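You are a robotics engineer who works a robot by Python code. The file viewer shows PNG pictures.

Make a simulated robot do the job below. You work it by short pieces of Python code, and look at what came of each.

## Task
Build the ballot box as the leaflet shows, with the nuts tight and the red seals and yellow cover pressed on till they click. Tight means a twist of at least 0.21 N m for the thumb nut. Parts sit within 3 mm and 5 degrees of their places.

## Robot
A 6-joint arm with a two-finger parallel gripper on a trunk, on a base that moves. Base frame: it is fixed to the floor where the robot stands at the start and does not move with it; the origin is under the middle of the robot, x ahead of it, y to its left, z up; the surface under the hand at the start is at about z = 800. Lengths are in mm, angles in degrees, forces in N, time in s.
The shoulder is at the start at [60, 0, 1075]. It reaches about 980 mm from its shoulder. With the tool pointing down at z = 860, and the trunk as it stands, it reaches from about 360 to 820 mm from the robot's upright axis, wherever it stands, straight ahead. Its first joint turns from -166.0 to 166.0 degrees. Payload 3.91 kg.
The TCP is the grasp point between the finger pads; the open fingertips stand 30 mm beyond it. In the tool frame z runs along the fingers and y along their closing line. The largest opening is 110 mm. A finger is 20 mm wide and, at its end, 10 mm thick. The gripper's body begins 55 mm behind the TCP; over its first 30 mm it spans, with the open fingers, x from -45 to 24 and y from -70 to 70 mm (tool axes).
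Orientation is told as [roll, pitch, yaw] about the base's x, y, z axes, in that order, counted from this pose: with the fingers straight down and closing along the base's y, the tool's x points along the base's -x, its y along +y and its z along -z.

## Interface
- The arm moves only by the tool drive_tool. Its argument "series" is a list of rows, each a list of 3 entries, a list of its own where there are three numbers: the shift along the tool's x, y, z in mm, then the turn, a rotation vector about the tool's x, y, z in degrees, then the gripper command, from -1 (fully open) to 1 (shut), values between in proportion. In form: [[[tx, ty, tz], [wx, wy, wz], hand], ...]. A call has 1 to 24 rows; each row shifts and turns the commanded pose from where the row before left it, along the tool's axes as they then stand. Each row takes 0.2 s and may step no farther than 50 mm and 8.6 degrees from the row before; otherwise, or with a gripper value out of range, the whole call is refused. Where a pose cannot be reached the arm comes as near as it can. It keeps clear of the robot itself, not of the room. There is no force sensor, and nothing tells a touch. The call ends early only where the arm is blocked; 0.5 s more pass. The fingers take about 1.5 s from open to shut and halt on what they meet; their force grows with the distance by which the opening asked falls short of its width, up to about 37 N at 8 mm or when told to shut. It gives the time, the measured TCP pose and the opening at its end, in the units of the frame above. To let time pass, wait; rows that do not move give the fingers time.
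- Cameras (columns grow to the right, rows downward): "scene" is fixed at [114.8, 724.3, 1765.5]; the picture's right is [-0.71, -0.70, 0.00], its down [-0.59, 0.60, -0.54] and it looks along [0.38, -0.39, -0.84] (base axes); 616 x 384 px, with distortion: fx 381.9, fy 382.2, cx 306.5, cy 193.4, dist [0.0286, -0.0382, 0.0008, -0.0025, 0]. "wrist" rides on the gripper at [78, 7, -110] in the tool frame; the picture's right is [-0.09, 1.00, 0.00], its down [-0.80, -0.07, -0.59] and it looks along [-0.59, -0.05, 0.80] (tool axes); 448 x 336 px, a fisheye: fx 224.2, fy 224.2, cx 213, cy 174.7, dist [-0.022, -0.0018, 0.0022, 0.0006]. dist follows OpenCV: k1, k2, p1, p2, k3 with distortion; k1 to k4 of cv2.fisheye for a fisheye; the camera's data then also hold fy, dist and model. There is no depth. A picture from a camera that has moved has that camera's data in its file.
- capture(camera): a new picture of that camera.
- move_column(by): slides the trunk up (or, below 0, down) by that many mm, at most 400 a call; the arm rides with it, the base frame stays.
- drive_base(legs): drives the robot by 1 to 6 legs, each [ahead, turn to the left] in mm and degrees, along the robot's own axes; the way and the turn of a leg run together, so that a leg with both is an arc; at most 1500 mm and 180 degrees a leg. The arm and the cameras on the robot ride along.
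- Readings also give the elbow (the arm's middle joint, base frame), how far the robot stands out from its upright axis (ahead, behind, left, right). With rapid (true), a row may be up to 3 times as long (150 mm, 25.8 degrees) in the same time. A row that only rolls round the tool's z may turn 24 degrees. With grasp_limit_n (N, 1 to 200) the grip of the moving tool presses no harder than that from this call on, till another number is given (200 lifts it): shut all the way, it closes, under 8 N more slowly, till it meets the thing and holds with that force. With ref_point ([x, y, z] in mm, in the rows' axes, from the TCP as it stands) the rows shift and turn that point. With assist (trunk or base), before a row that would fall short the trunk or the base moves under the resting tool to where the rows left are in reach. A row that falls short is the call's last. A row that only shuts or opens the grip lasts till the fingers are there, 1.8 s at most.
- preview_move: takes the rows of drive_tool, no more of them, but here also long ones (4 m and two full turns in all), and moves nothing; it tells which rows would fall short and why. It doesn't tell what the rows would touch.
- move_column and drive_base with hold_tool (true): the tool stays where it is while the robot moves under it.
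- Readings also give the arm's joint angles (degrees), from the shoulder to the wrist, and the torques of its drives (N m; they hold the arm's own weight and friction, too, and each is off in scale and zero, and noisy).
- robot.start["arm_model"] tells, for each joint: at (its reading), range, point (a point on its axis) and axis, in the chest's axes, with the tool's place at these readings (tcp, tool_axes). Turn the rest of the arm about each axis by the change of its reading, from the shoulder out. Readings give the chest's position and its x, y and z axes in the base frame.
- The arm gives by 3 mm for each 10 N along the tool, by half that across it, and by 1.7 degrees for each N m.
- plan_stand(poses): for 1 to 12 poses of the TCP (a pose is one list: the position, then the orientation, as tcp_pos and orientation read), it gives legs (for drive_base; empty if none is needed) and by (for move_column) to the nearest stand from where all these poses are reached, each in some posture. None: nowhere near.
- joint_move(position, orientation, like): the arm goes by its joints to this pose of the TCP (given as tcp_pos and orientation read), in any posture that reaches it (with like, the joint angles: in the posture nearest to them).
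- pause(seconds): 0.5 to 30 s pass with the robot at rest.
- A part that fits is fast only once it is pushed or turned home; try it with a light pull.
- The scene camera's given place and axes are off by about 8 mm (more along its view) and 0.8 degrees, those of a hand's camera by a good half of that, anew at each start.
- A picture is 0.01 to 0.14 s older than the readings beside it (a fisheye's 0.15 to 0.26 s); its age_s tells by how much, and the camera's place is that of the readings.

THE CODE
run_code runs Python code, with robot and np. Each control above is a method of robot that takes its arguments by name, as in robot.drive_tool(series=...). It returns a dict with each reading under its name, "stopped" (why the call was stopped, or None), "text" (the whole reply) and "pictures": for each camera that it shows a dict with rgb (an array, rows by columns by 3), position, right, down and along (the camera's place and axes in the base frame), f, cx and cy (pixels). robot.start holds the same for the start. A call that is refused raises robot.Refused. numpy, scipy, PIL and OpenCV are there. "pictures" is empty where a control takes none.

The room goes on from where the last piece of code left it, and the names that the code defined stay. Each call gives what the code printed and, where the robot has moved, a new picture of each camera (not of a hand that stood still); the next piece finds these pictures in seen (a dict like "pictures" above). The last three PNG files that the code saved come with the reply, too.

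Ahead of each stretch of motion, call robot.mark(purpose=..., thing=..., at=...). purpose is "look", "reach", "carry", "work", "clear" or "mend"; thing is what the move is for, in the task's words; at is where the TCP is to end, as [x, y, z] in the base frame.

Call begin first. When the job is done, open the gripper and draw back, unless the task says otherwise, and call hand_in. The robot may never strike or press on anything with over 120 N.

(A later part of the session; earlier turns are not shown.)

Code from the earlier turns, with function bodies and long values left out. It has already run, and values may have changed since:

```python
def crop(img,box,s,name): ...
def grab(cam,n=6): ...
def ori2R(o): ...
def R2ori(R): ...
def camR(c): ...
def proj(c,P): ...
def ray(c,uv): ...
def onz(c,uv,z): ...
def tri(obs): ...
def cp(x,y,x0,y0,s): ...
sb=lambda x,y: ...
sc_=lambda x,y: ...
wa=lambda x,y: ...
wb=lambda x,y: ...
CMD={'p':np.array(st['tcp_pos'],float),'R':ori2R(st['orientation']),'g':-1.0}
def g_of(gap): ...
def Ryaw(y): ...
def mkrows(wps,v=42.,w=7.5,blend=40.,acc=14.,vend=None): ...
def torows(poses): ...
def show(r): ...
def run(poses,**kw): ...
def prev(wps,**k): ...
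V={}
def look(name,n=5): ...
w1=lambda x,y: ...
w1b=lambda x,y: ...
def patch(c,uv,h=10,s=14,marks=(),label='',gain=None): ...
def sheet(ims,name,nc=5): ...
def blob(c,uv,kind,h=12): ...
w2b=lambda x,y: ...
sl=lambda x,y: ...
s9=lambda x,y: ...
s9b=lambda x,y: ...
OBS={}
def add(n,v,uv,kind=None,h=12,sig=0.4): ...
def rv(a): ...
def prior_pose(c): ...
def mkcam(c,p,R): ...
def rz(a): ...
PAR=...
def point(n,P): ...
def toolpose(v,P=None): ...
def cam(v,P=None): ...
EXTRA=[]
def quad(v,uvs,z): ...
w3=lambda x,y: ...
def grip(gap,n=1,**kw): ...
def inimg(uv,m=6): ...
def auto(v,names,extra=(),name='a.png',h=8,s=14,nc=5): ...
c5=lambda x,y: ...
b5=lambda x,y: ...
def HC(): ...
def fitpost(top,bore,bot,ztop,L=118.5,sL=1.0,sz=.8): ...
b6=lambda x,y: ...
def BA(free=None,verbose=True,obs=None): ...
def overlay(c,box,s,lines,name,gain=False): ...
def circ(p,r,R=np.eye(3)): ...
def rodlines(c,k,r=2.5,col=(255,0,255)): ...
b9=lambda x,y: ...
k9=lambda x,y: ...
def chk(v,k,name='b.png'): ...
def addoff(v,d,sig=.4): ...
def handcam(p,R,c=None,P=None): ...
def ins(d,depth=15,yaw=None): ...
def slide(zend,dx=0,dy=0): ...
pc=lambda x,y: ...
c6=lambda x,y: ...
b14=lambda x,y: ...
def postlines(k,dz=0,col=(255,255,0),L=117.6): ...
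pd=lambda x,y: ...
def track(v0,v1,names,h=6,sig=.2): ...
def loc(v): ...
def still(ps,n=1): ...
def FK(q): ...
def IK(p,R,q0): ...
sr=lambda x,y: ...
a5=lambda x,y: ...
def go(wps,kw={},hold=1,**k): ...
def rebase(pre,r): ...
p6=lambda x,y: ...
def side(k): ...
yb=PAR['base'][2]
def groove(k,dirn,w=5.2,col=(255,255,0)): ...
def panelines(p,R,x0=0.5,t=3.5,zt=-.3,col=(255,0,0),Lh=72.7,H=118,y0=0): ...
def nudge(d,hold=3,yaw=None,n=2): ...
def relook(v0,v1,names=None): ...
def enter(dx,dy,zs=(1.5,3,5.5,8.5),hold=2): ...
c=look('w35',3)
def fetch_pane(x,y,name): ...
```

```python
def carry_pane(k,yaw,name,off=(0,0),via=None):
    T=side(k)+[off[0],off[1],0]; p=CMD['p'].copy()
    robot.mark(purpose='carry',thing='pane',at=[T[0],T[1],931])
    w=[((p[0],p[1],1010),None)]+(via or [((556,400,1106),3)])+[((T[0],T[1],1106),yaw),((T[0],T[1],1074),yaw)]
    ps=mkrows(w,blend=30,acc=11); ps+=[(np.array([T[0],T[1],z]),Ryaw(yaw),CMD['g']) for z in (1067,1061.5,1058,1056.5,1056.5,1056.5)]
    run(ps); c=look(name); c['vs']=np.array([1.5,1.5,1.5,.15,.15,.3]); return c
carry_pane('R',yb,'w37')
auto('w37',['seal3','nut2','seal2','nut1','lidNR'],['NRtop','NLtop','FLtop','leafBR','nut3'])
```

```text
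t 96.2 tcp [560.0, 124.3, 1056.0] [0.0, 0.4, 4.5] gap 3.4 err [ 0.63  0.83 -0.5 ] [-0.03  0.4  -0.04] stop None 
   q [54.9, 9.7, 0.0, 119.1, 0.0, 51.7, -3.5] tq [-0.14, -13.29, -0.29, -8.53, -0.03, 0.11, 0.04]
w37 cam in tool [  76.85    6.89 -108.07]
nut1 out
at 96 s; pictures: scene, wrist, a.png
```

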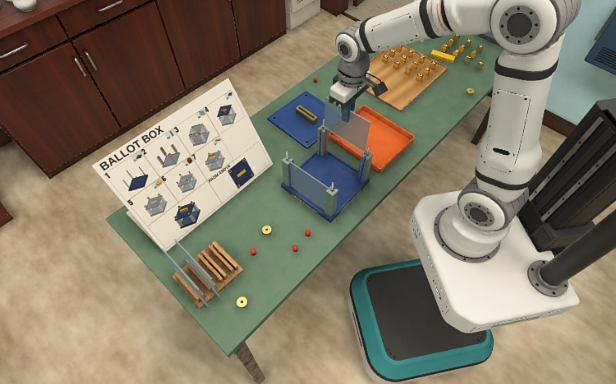

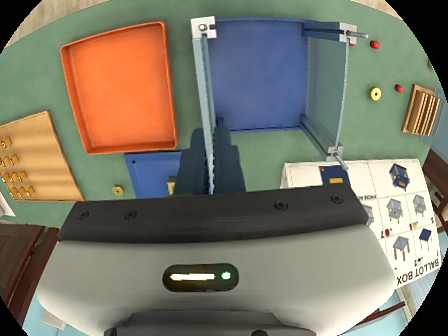

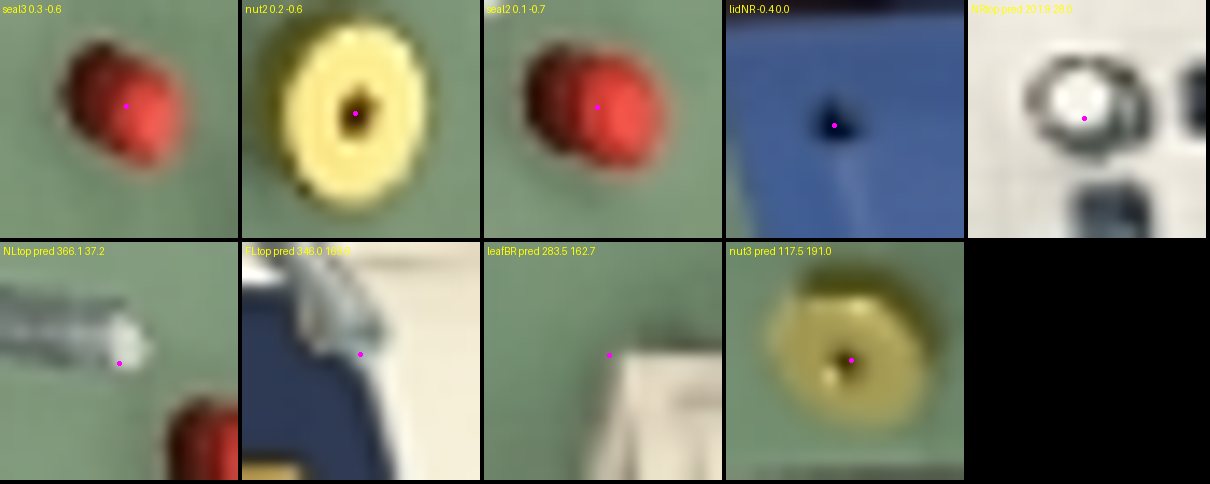

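```python
addoff('w37',{'NRtop':(-.2,-1.35)},.15); addoff('w37',{'NLtop':(.65,-1.4)},.25); addoff('w37',{'FLtop':(.15,-1.3),'leafBR':(.6,-.2),'nut3':(-.3,.1)},.4)
B0=PAR['base'].copy()
def locb(v,sb=(.6,.6,.25)):
    b0=PAR['base'].copy(); EXTRA.append(lambda P:(P['base']-b0)/[*sb,1e-3,1e-3,1e-3,1e-3]); keep=EXTRA.pop(0)
    try: BA(free=['v_'+v,'base'],obs=lambda k:k[1]==v)
    finally: EXTRA.pop(); EXTRA.insert(0,keep)
    p_,R_=toolpose(v); print('tool',p_,R2ori(R_),'cmd',CMD['p']); return p_,R_
p_,R_=locb('w37'); print('bottom',p_+R_@[0,0,117.2],side('R'))
overlay(cam('w37'),(186,12,226,52),24,groove('NR',0)+panelines(p_,R_,0,zt=-1)+[(circ(point('NRtop',PAR),2),(255,0,255))],'a.png');
```

```text
cost 30.46497420036605 186
v_w37 [ 0.94 -0.08 -0.9   0.06 -0.02 -0.08] +- [0.53 0.55 0.37 0.08 0.1  0.06]
base [552.72 203.27   4.56  79.98  79.98 813.05 968.59] +- [0.39 0.45 0.11 0.   0.   0.   0.  ]
{}
tool [ 561.06  123.83 1054.58] [0.03 0.27 4.4 ] cmd [ 559.37  123.47 1056.5 ]
bottom [560.5  123.84 937.38] [559.08 123.54 968.59]
at 96 s; pictures: a.png
```

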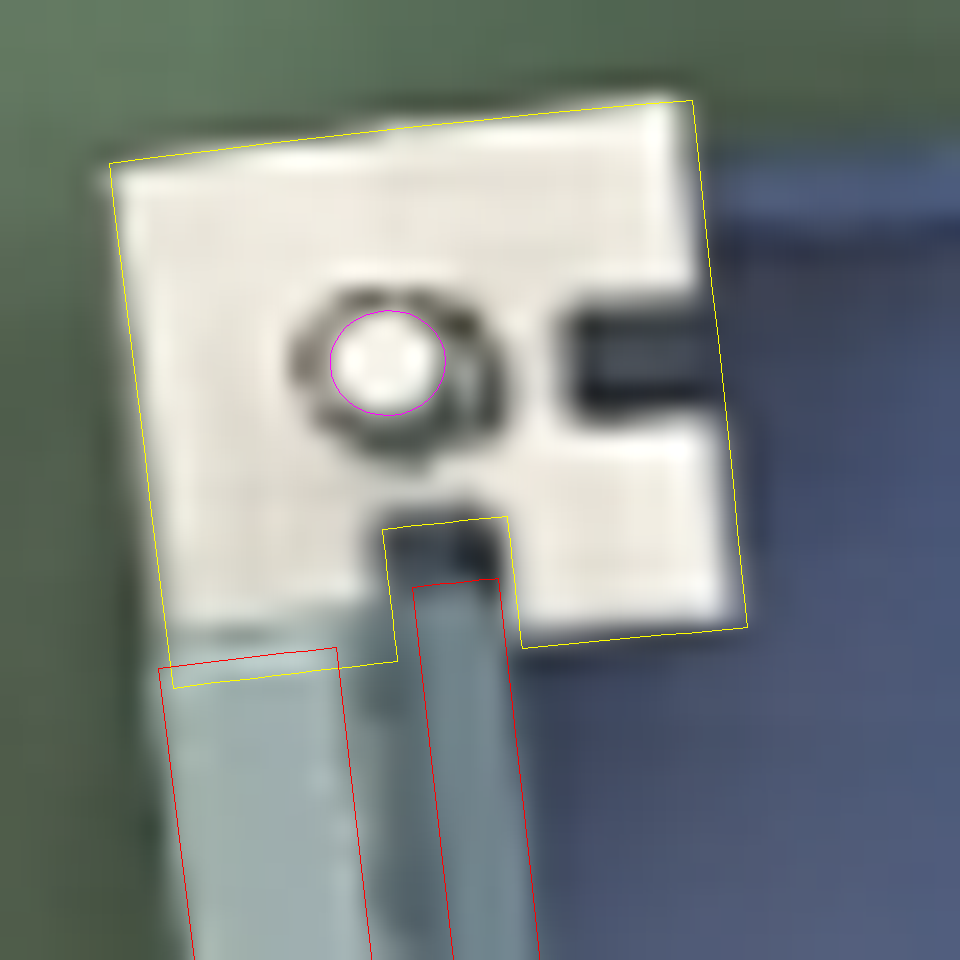

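```python
V['w27']['vs']=np.array([2,2,3,.2,.2,.4])
auto('w27',['seal1','seal2','seal3','nut2','lidNR'],['FLtop','nut3','leafBR']); loc('w27')
overlay(cam('w27'),(212,98,252,138),20,groove('FR',180),'b.png'); overlay(cam('w27'),(335,88,375,128),20,groove('FL',180)+[(circ(point('FLtop',PAR),2),(255,0,255))],'c.png');
```

```text
cost 27.42303305485803 179
v_w27 [ 0.11 -0.36  0.21  0.01 -0.03  0.03] +- [0.96 0.95 0.58 0.14 0.17 0.07]
{}
at 96 s; pictures: a.png, b.png, c.png
```

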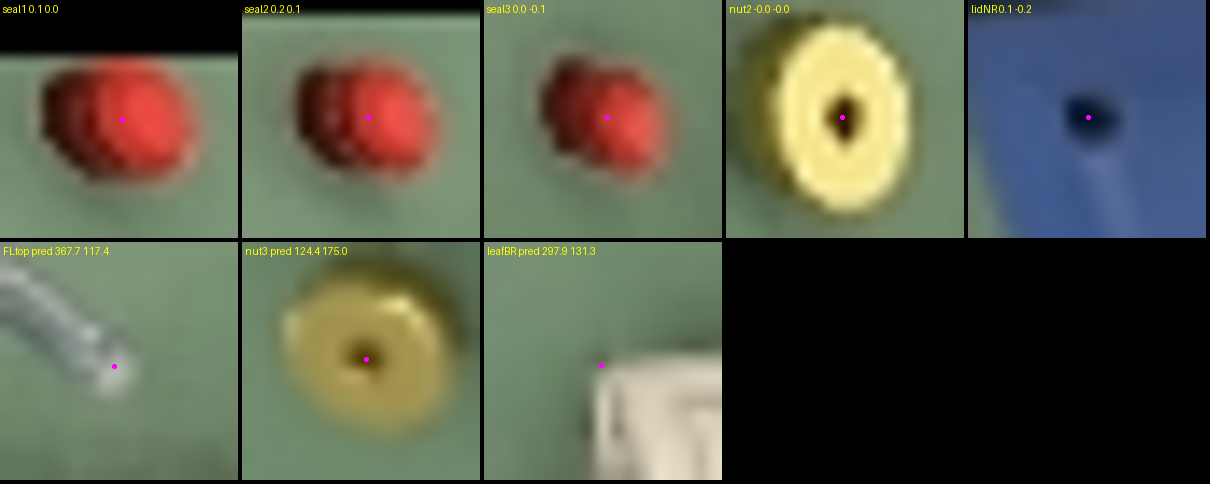

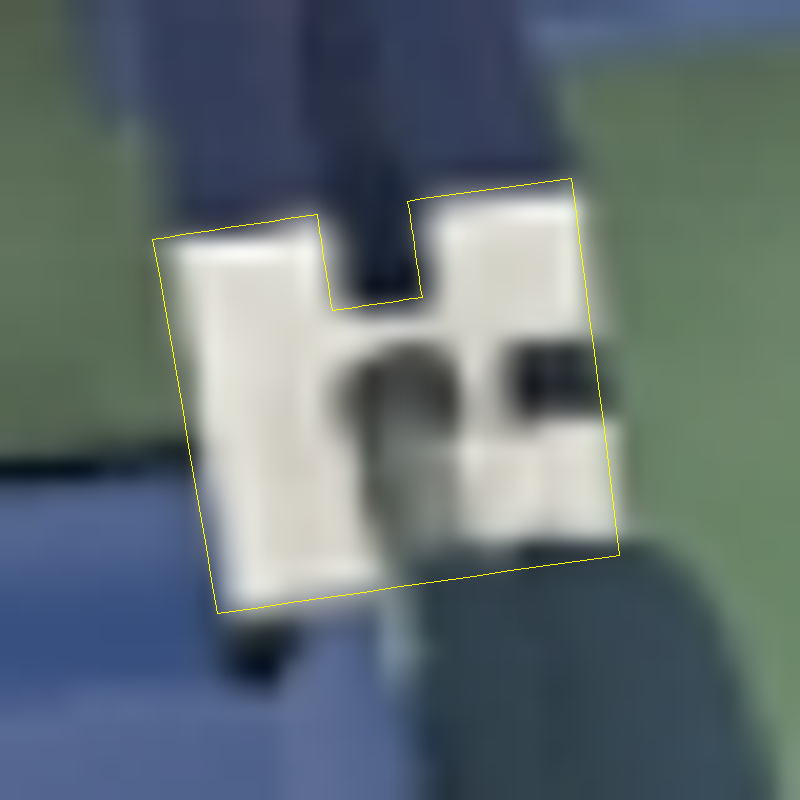

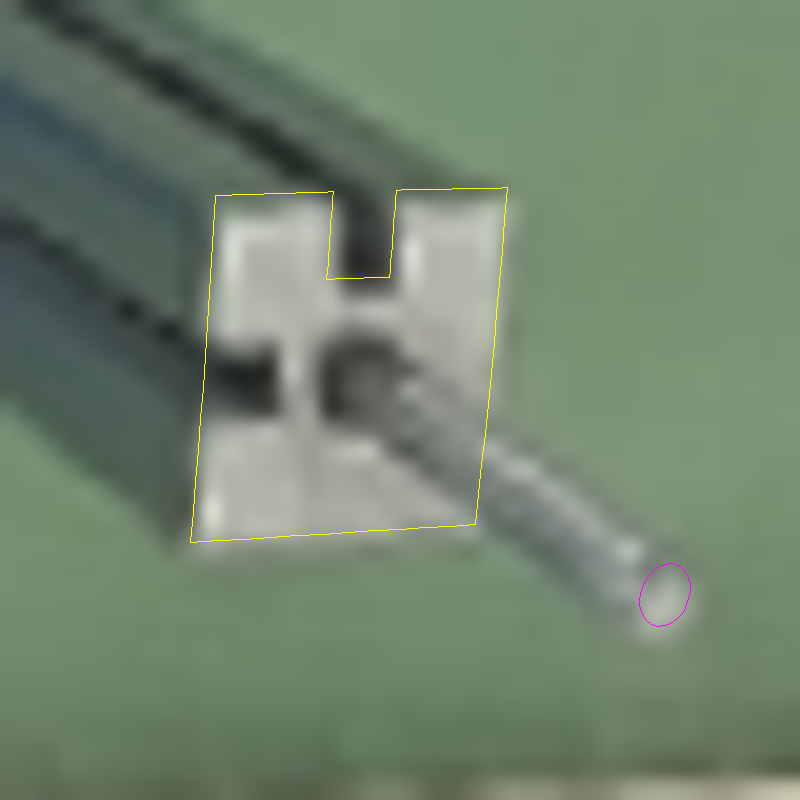

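```python
nudge((-1.7,-.25,-3),yaw=.6)
p_,R_=relook('w37','w38'); print('bottom',p_+R_@[-.35,0,117.2],side('R'))
overlay(cam('w38'),(186,12,226,52),24,groove('NR',0)+panelines(p_,R_,-.35,zt=-1),'a.png');
```

```text
t 97.3 tcp [559.0, 125.2, 1052.5] [0.1, 0.5, 5.2] gap 3.4 err [ 1.33  1.98 -1.  ] [0.05 0.51 0.06] stop None 
   q [55.0, 9.6, 0.0, 119.6, -0.1, 51.2, -4.4] tq [-0.08, -13.02, -0.17, -8.82, -0.02, 0.05, -0.02]
w38 cam in tool [  77.06    4.81 -109.92]
seal3 [0.17 0.5 ]; nut2 [0.26 0.51]; seal2 [0.37 0.49]; lidNR [-0.    0.43]; NRtop [ 0.66 -0.05]; NLtop [0.73 0.4 ]; FLtop [0.34 0.74]; leafBR [-0.22  0.23]; nut3 [-0.03  0.03]; 
cost 34.08569640779474 193
v_w38 [ 0.09 -0.42 -0.56  0.    0.05  0.1 ] +- [0.19 0.18 0.28 0.05 0.06 0.03]
{}
tool [ 559.06  123.33 1052.27] [0.04 0.37 5.27] cmd [ 557.67  123.22 1053.5 ]
bottom [558.64 123.36 935.07] [559.08 123.54 968.59]
at 97 s; pictures: scene, wrist, a.png
```

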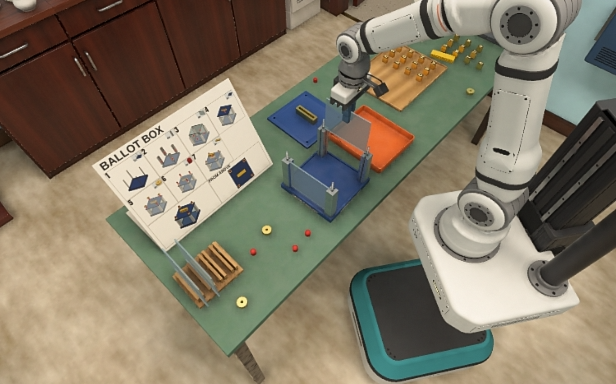

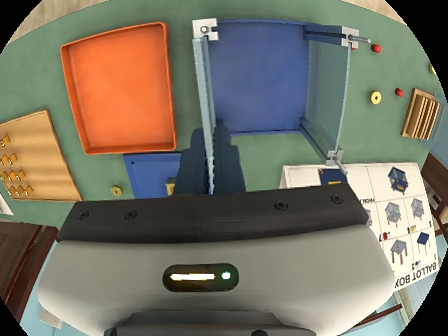

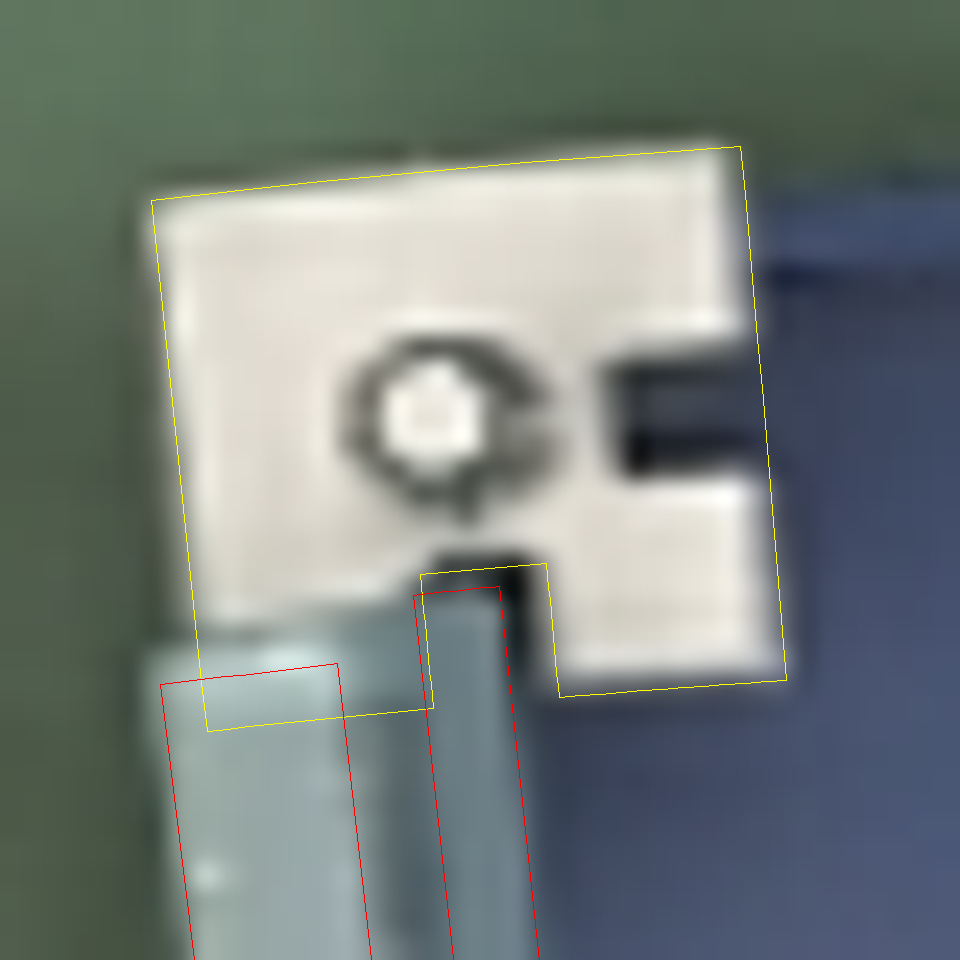

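```python
enter(.3,.3)
c=look('w39',3); crop(c['rgb'],(186,12,226,52),16,'a.png')
```

```text
t 98.6 tcp [559.1, 124.4, 1043.9] [0.1, 0.5, 5.1] gap 3.4 err [ 1.13  0.88 -1.1 ] [ 0.06  0.51 -0.04] stop None 
   q [55.0, 10.4, 0.0, 120.2, 0.0, 49.9, -4.4] tq [-0.08, -13.57, -0.08, -8.52, -0.04, 0.07, 0.01]
w39 cam in tool [  76.3     7.62 -110.43]
at 99 s; pictures: scene, wrist, a.png
```

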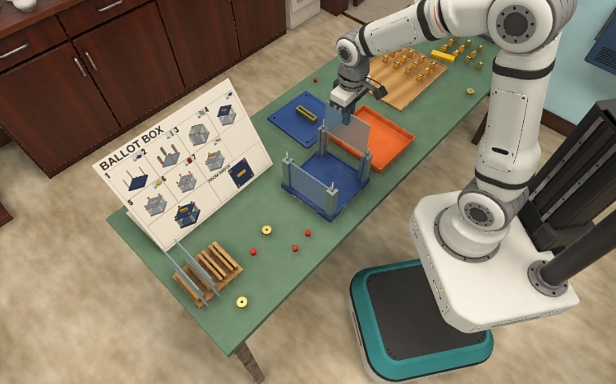

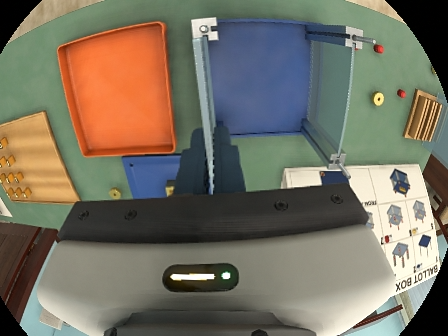

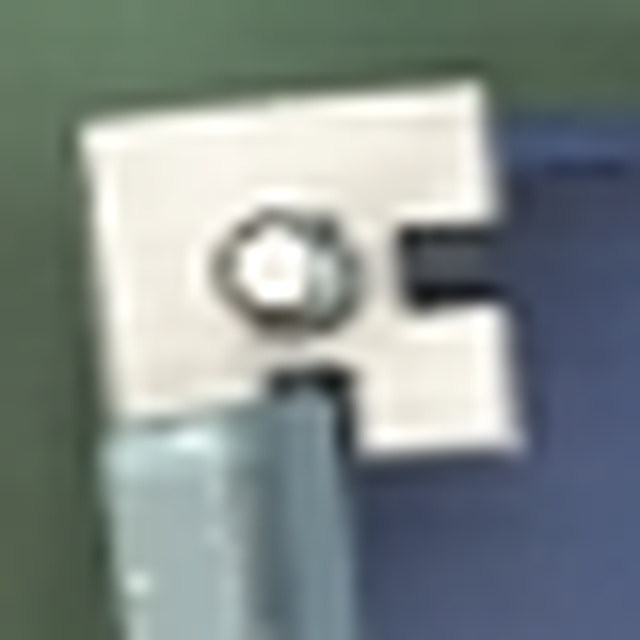

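```python
def slide2(zend,dx=0,dy=0,dyaw=0):
    x,y=CMD['p'][0]+dx,CMD['p'][1]+dy; R=rz(dyaw)@CMD['R']
    ps=mkrows([((x,y,zend+11),R)],v=18,acc=5)
    return run(ps+[(np.array([x,y,zend+z]),R,CMD['g']) for z in (7,3.5,1,0)])
slide2(930.3,-.4,0,-.3)
c=look('w40',3); crop(c['rgb'],(160,0,260,190),6,'b.png')
```

```text
t 101.5 tcp [558.2, 124.2, 929.1] [0.0, 0.3, 5.2] gap 3.4 err [ 0.63  0.68 -1.2 ] [-0.03  0.3   0.36] stop None 
   q [54.9, 22.5, 0.0, 126.0, -0.1, 31.9, -4.1] tq [-0.09, -13.79, -0.12, -5.47, -0.04, 0.27, 0.0]
w40 cam in tool [  77.      6.55 -110.  ]
at 102 s; pictures: scene, wrist, b.png
```

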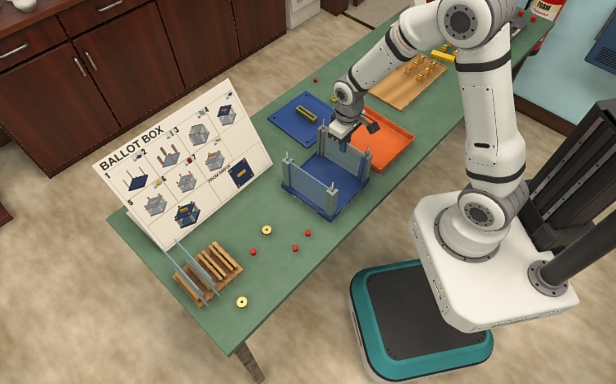

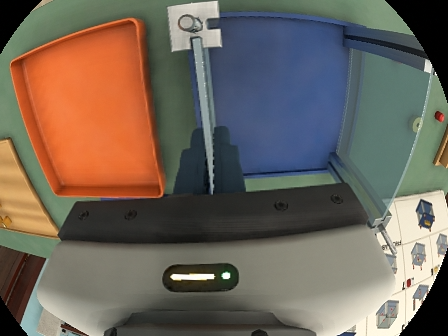

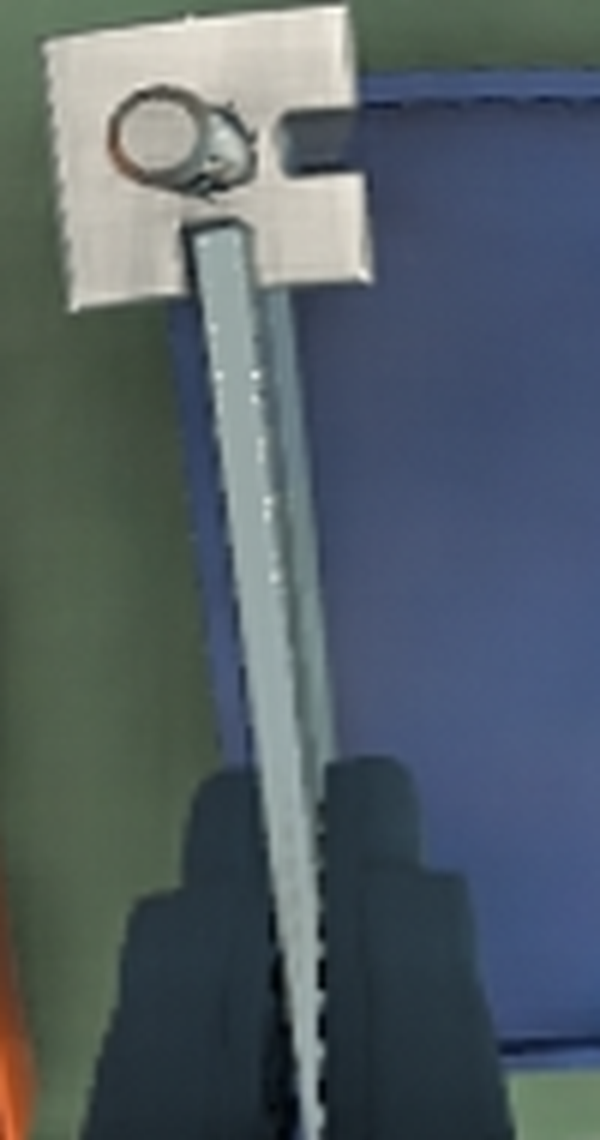

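```python
fetch_pane(573.0,654.4,'w41')
```

```text
t 102.3 tcp [558.2, 122.7, 929.4] [0.1, 0.4, 5.1] gap 18.8 err [ 0.63 -0.82 -0.9 ] [0.06 0.41 0.26] stop None 
   q [55.0, 22.4, 0.0, 126.1, -0.1, 31.8, -4.2] tq [-0.15, -15.13, -0.25, -6.41, -0.05, 0.08, 0.06]
t 107.4 tcp [573.4, 656.3, 924.3] [-0.3, 0.3, 0.9] gap 18.8 err [ 0.4  1.9 -0.7] [-0.3  0.3  0.4] stop None 
   q [4.3, 54.2, 0.0, 65.2, 0.1, 60.9, 50.6] tq [-0.47, -26.27, 0.02, -9.19, -0.02, 0.18, 0.06]
t 108.3 tcp [573.4, 656.7, 924.4] [-0.3, 0.3, 0.9] gap 3.4 err [ 0.4  2.3 -0.6] [-0.3  0.3  0.4] stop None 
   q [4.3, 54.2, 0.0, 65.1, 0.1, 61.0, 50.6] tq [-0.13, -27.08, -0.23, -9.37, -0.09, 0.14, -0.01]
w41 cam in tool [  78.46    7.06 -108.43]
seal1 out
cost 27.713106243872797 187
v_w41 [-0.35 -0.18  0.07 -0.01  0.03  0.12] +- [0.68 0.69 0.91 0.14 0.14 0.17]
{}
[572.74 655.88 924.13] [-0.16  0.24  0.9 ] [573.  654.4 925. ]
at 108 s; pictures: scene, wrist, b.png, a.png
```

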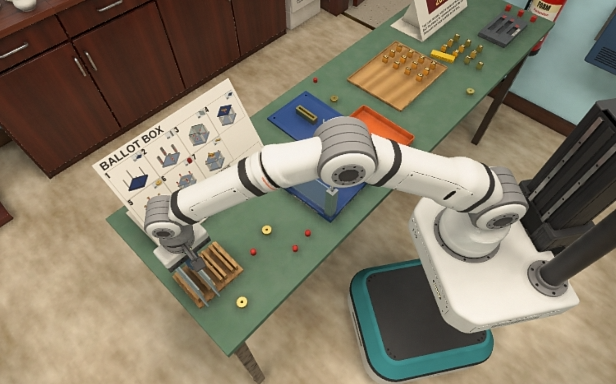

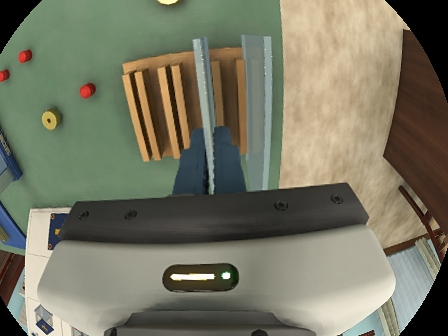

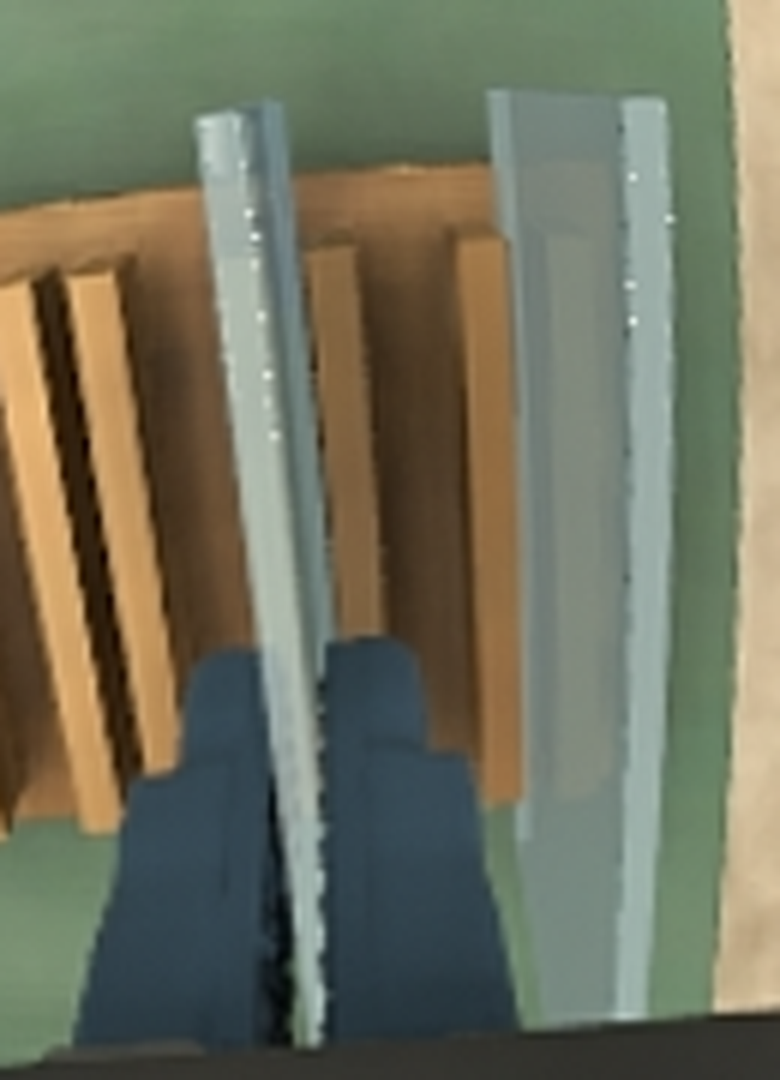

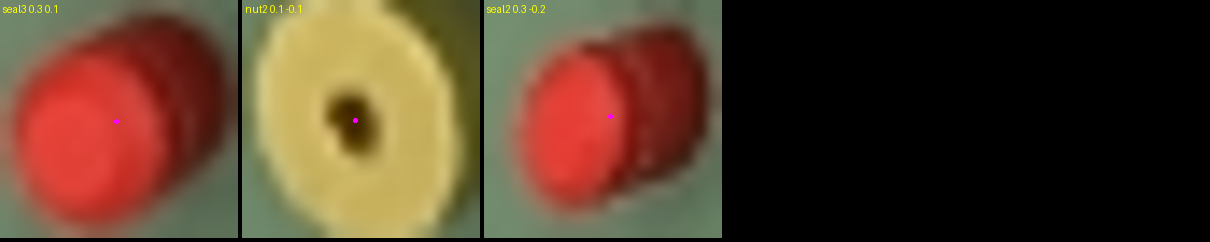

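```python
carry_pane('F',yb-90,'w42',via=[((600,440,1108),-42)])
auto('w42',['lidNL','lidFL','lidFR','seal4'],['FLtop','NLtop','NRtop','leafBR'])
```

```text
t 113.3 tcp [633.0, 209.5, 1053.1] [-0.1, -0.1, -85.4] gap 3.5 err [ 0.55 -0.13 -3.4 ] [-0.11  0.09  0.06] stop None 
   q [45.2, 19.8, 0.0, 105.0, -0.1, 55.4, 96.1] tq [0.17, -17.79, -0.49, -8.82, 0.08, 0.0, -0.02]
w42 cam in tool [  78.49    8.14 -110.35]
at 113 s; pictures: scene, wrist, a.png
```

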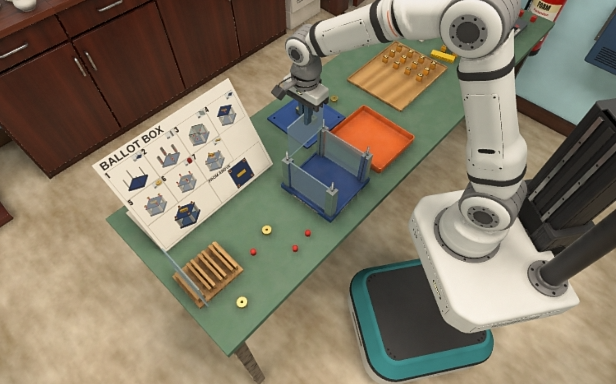

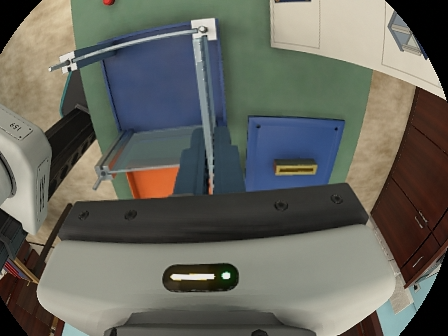

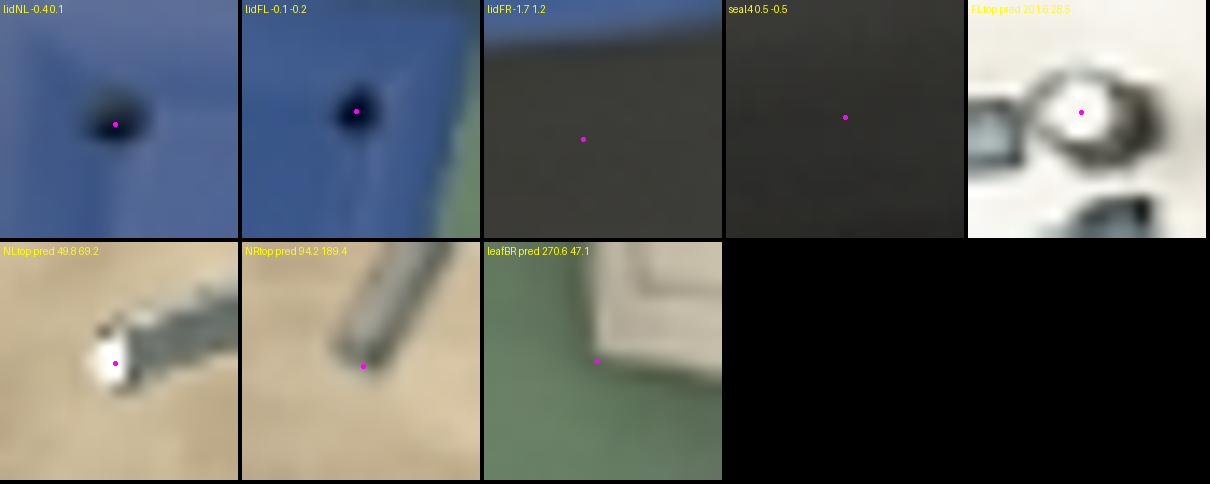

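```python
del OBS[('lidFR','w42')],OBS[('seal4','w42')]
OBS[('lidNL','w42')]=(OBS[('lidNL','w42')][0]+[0,-.45],.35)
addoff('w42',{'FLtop':(-.05,-.1)},.15); addoff('w42',{'NLtop':(-.45,-.1)},.25); addoff('w42',{'NRtop':(-.5,-.5),'leafBR':(0,-.3)},.4)
p_,R_=locb('w42'); print('bottom',p_+R_@[0,0,117.2],side('F'))
overlay(cam('w42'),(186,12,226,52),24,groove('FL',-90)+panelines(p_,R_,0,zt=-1)+[(circ(point('FLtop',PAR),2),(255,0,255))],'a.png');
```

```text
cost 28.835075532865602 204
v_w42 [ 0.19 -0.16 -0.25 -0.11 -0.03  0.05] +- [0.53 0.53 0.39 0.12 0.09 0.12]
base [552.74 203.11   4.5   79.98  79.98 813.05 968.59] +- [0.44 0.48 0.13 0.   0.   0.   0.  ]
{}
tool [ 633.35  209.7  1054.01] [ -0.05  -0.11 -85.37] cmd [ 632.45  209.63 1056.5 ]
bottom [633.27 209.46 936.81] [632.47 209.38 968.59]
at 113 s; pictures: a.png
```

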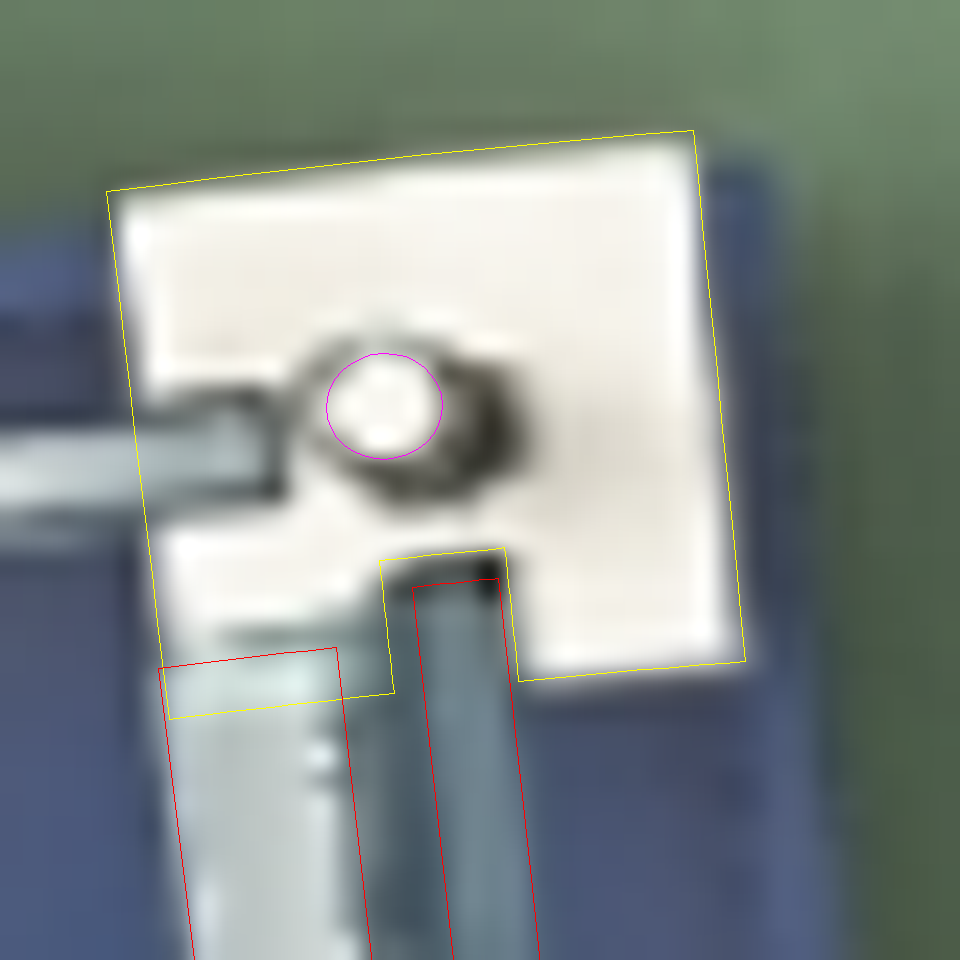

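```python
enter(-.9,.4,zs=(1.5,3,5,7.5,10))
c=look('w43',3); crop(c['rgb'],(186,12,226,52),16,'a.png')
```

```text
t 114.8 tcp [631.4, 211.7, 1050.1] [0.0, 0.8, -85.5] gap 3.5 err [-0.15  1.67  3.6 ] [ 0.8   0.06 -0.04] stop None 
   q [45.3, 19.9, 0.0, 105.6, 0.9, 54.5, 95.4] tq [-0.55, -11.93, -0.27, -5.8, 0.05, -0.07, 0.05]
w43 cam in tool [  78.07    7.63 -109.02]
at 115 s; pictures: scene, wrist, a.png
```

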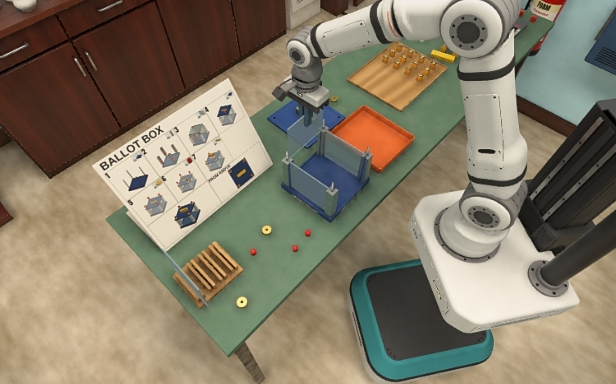

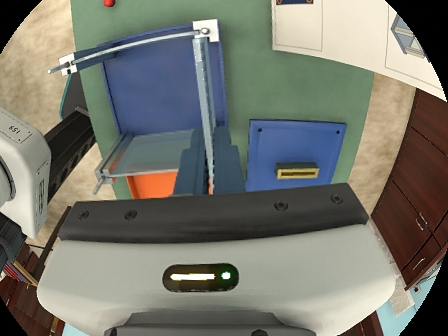

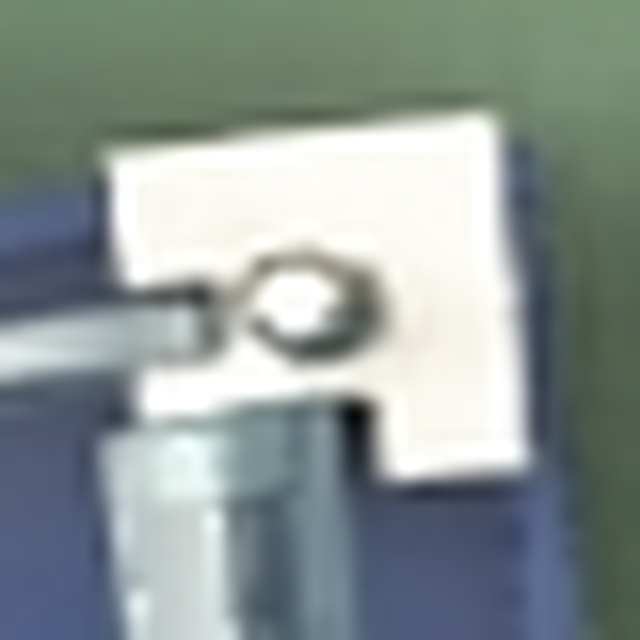

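```python
c=V['w43']; c['vs']=np.array([2,2,3,.4,.4,.3]); c['nocmd']=True
track('w42','w43',[n for n,v in OBS if v=='w42']); loc('w43'); p_,R_=toolpose('w43'); print(p_,R2ori(R_),'bottom',p_+R_@[0,0,117.2],'near end',p_+R_@[72.4,0,117.2],'far end',p_+R_@[-73,0,117.2])
overlay(cam('w43'),(186,12,226,52),24,groove('FL',-90)+panelines(p_,R_,-.3,zt=-1),'a.png');
```

```text
lidNL [ 0.03 -0.7 ]; lidFL [ 0.15 -0.5 ]; FLtop [ 0.6  -1.61]; NLtop [-0.6  -1.58]; NRtop [-0.5  -0.43]; leafBR [-0.01 -0.64]; 
cost 30.030911033698125 205
v_w43 [-0.46 -1.2  -0.62 -0.12 -0.12  0.16] +- [0.21 0.27 0.25 0.1  0.06 0.06]
{}
[ 631.18  210.46 1049.06] [  0.06   0.62 -85.33] bottom [631.2  211.73 931.87] near end [625.31 283.88 932.65] far end [637.15 138.97 931.08]
at 115 s; pictures: a.png
```

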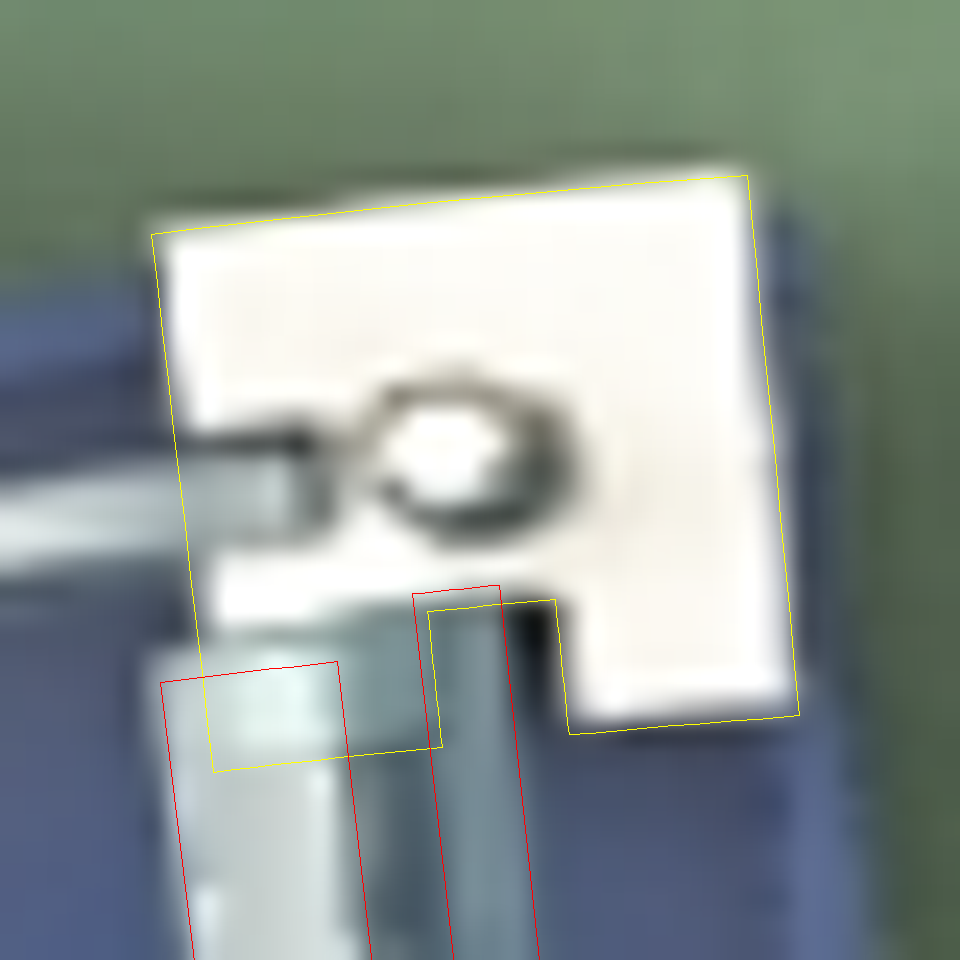

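```python
ZP=931.8
robot.mark(purpose='mend',thing='pane',at=[632.5,209.5,1052])
p0=CMD['p'].copy(); R=CMD['R']
run([(p0+d,R,1.) for d in np.array([(0,0,5),(.6,-.2,9),(1.1,-.4,9),(1.1,-.4,7.5),(1.1,-.4,7.5),(1.1,-.4,7.5)])])
p_,R_=relook('w42','w44'); print('bottom',p_+R_@[-.4,0,117.2],side('F'))
overlay(cam('w44'),(186,12,226,52),24,groove('FL',-90)+panelines(p_,R_,-.3,zt=-1),'a.png');
```

```text
t 116.1 tcp [633.9, 212.3, 1053.4] [-0.2, -0.1, -85.4] gap 3.5 err [ 1.25  2.67 -0.6 ] [-0.12  0.19  0.06] stop None 
   q [45.1, 19.9, 0.0, 104.8, -0.1, 55.4, 96.2] tq [0.02, -17.19, -0.15, -8.73, 0.04, 0.08, -0.01]
w44 cam in tool [  77.93    7.51 -109.06]
lidNL [-0.27 -0.58]; lidFL [ 0.03 -0.09]; FLtop [-0.22 -1.56]; NLtop [-0.94 -1.06]; NRtop [-1.17 -0.12]; leafBR [-0.08 -0.42]; 
cost 33.05425337302794 211
v_w44 [ 0.3  -1.17 -1.06 -0.04 -0.04  0.16] +- [0.21 0.26 0.25 0.09 0.06 0.06]
{}
tool [ 633.96  210.19 1052.26] [ -0.09  -0.14 -85.27] cmd [ 632.65  209.63 1054.  ]
bottom [633.83 209.5  935.06] [632.47 209.38 968.59]
at 116 s; pictures: scene, wrist, a.png
```

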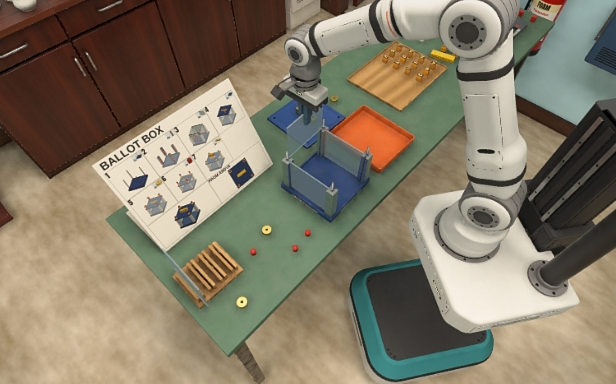

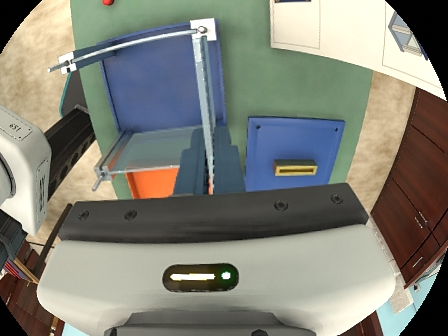

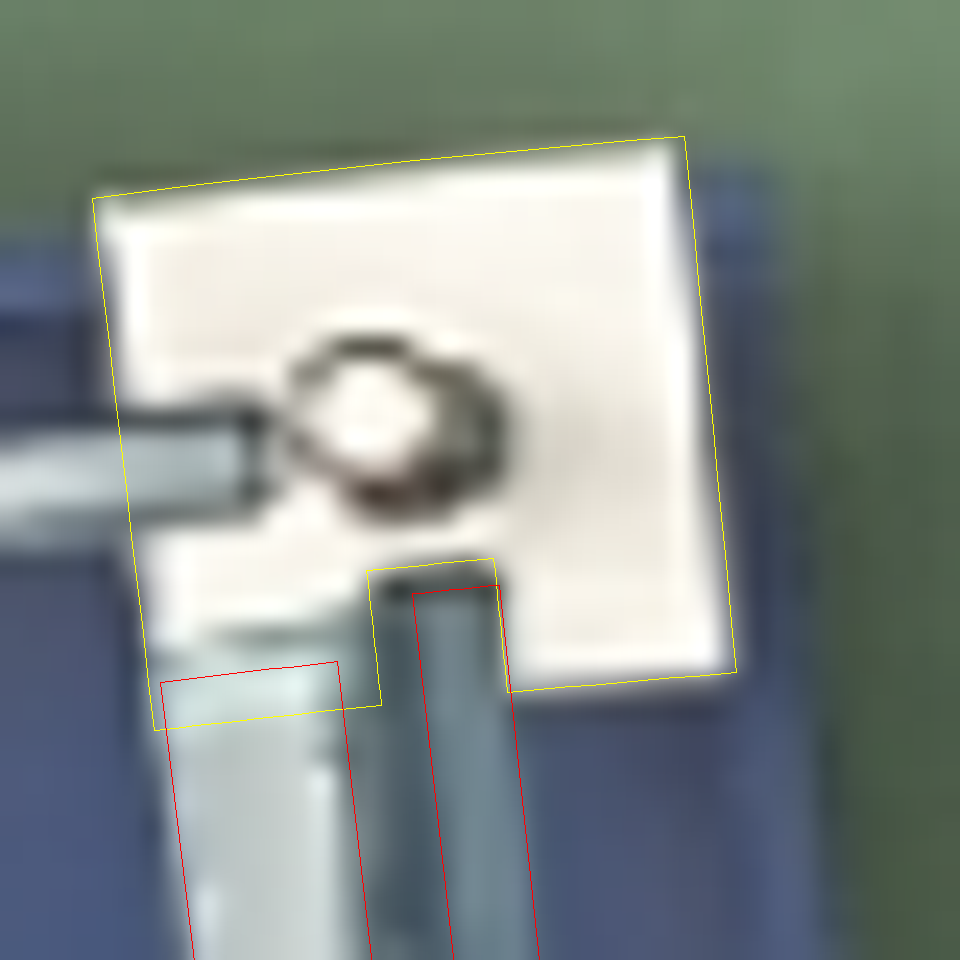

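```python
nudge((-.5,.1,-2.2),yaw=-.15,hold=2)
p_,R_=relook('w44','w45'); print('bottom',p_+R_@[-.4,0,117.2],side('F'))
overlay(cam('w45'),(186,12,226,52),24,groove('FL',-90)+panelines(p_,R_,-.3,zt=-1),'a.png');
```

```text
t 117.0 tcp [634.4, 211.5, 1051.5] [-0.2, -0.1, -85.4] gap 3.5 err [ 2.25  1.77 -0.3 ] [-0.12  0.19  0.21] stop None 
   q [45.1, 20.0, 0.0, 105.1, -0.1, 55.0, 96.1] tq [-0.18, -17.36, 0.04, -9.01, 0.01, 0.04, 0.0]
w45 cam in tool [  77.4     6.67 -107.96]
lidNL [-0.11 -0.49]; lidFL [-0.13 -0.39]; FLtop [ 0.42 -1.47]; NLtop [-0.65 -1.59]; NRtop [-0.68 -0.76]; leafBR [ 0.38 -0.97]; 
cost 32.37376039225494 217
v_w45 [-0.25 -1.1  -0.68 -0.14 -0.07  0.2 ] +- [0.2  0.25 0.25 0.09 0.06 0.06]
{}
tool [ 633.25  209.64 1050.21] [ -0.09  -0.19 -85.29] cmd [ 632.15  209.73 1051.8 ]
bottom [633.13 208.84 933.01] [632.47 209.38 968.59]
at 117 s; pictures: scene, wrist, a.png
```

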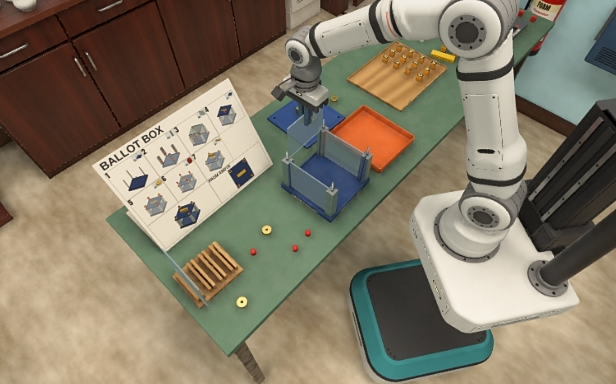

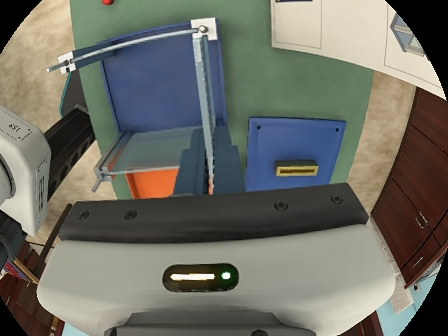

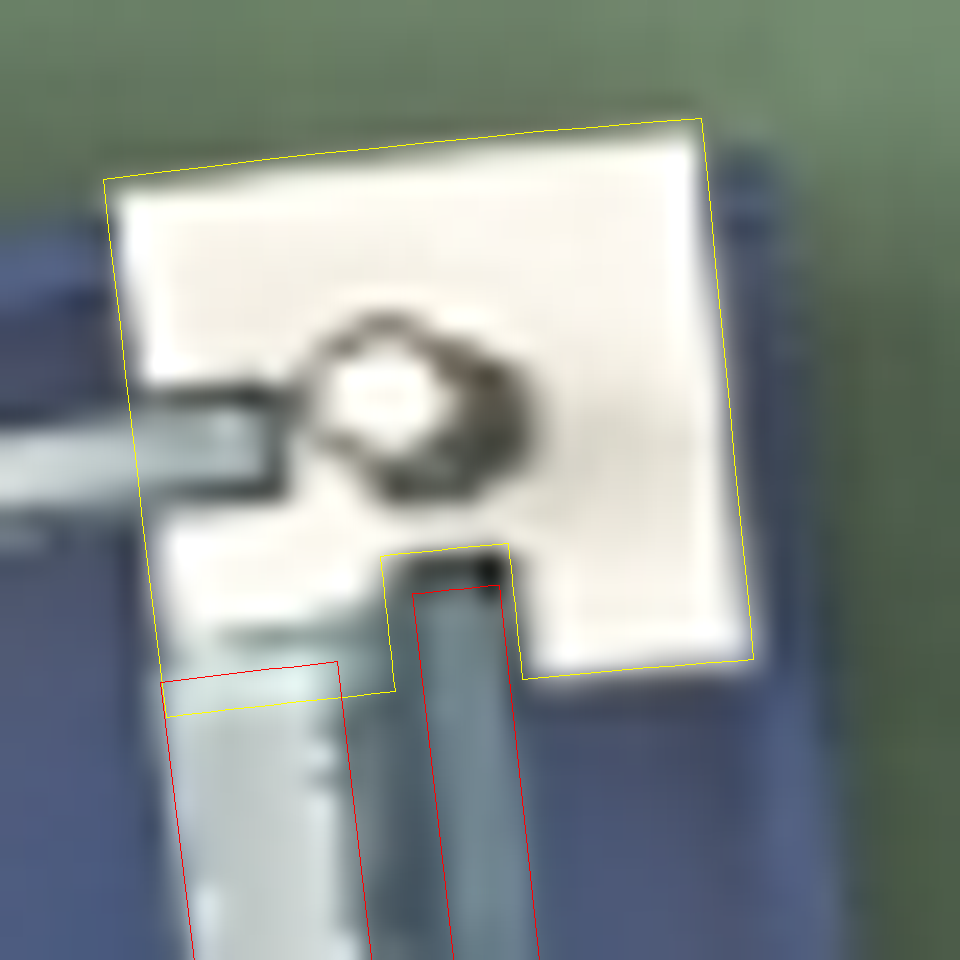

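```python
robot.mark(purpose='carry',thing='pane',at=[632.5,209.5,930])
enter(-.4,.7,zs=(.7,2,3.5,5.5))
c=look('w46',3); crop(c['rgb'],(186,12,226,52),16,'a.png')
```

```text
t 118.5 tcp [633.3, 211.4, 1044.9] [-0.2, -0.1, -85.4] gap 3.5 err [ 1.55  0.97 -1.4 ] [-0.12  0.19  0.21] stop None 
   q [45.0, 20.4, 0.0, 105.5, -0.1, 54.3, 96.3] tq [-0.41, -17.66, -0.3, -8.93, 0.05, 0.13, 0.03]
w46 cam in tool [  79.25    7.31 -111.06]
at 119 s; pictures: scene, wrist, a.png
```

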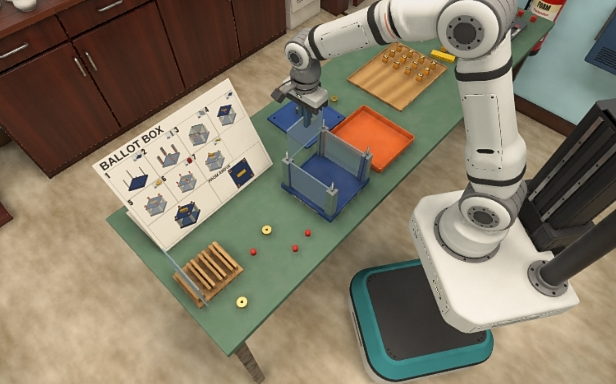

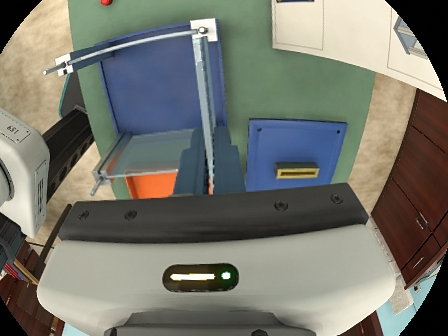

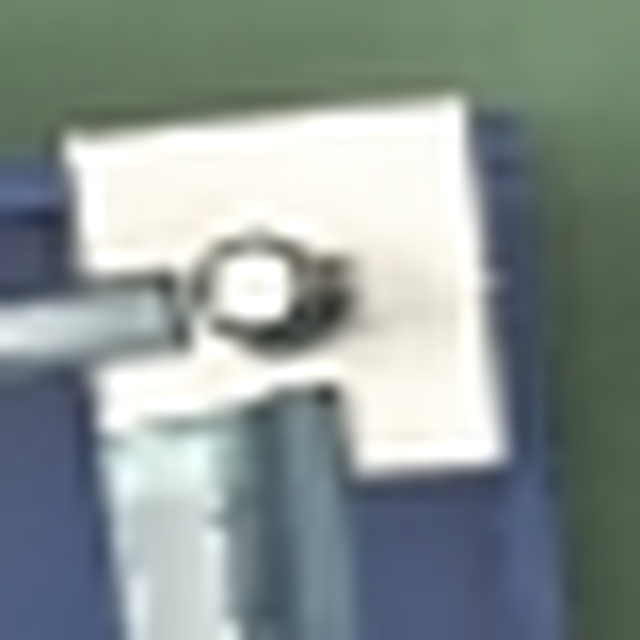

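```python
slide2(930.5,0,-.5,0)
c=look('w47',3); crop(c['rgb'],(160,0,260,190),6,'b.png')
```

```text
t 121.3 tcp [632.3, 211.8, 929.1] [-0.2, 0.1, -85.3] gap 3.5 err [ 0.55  1.87 -1.4 ] [0.08 0.21 0.32] stop None 
   q [45.1, 30.5, 0.0, 110.9, 0.3, 38.8, 95.9] tq [-0.06, -16.7, -0.18, -6.24, 0.16, -0.02, 0.03]
w47 cam in tool [  76.41    7.39 -110.49]
at 121 s; pictures: scene, wrist, b.png
```

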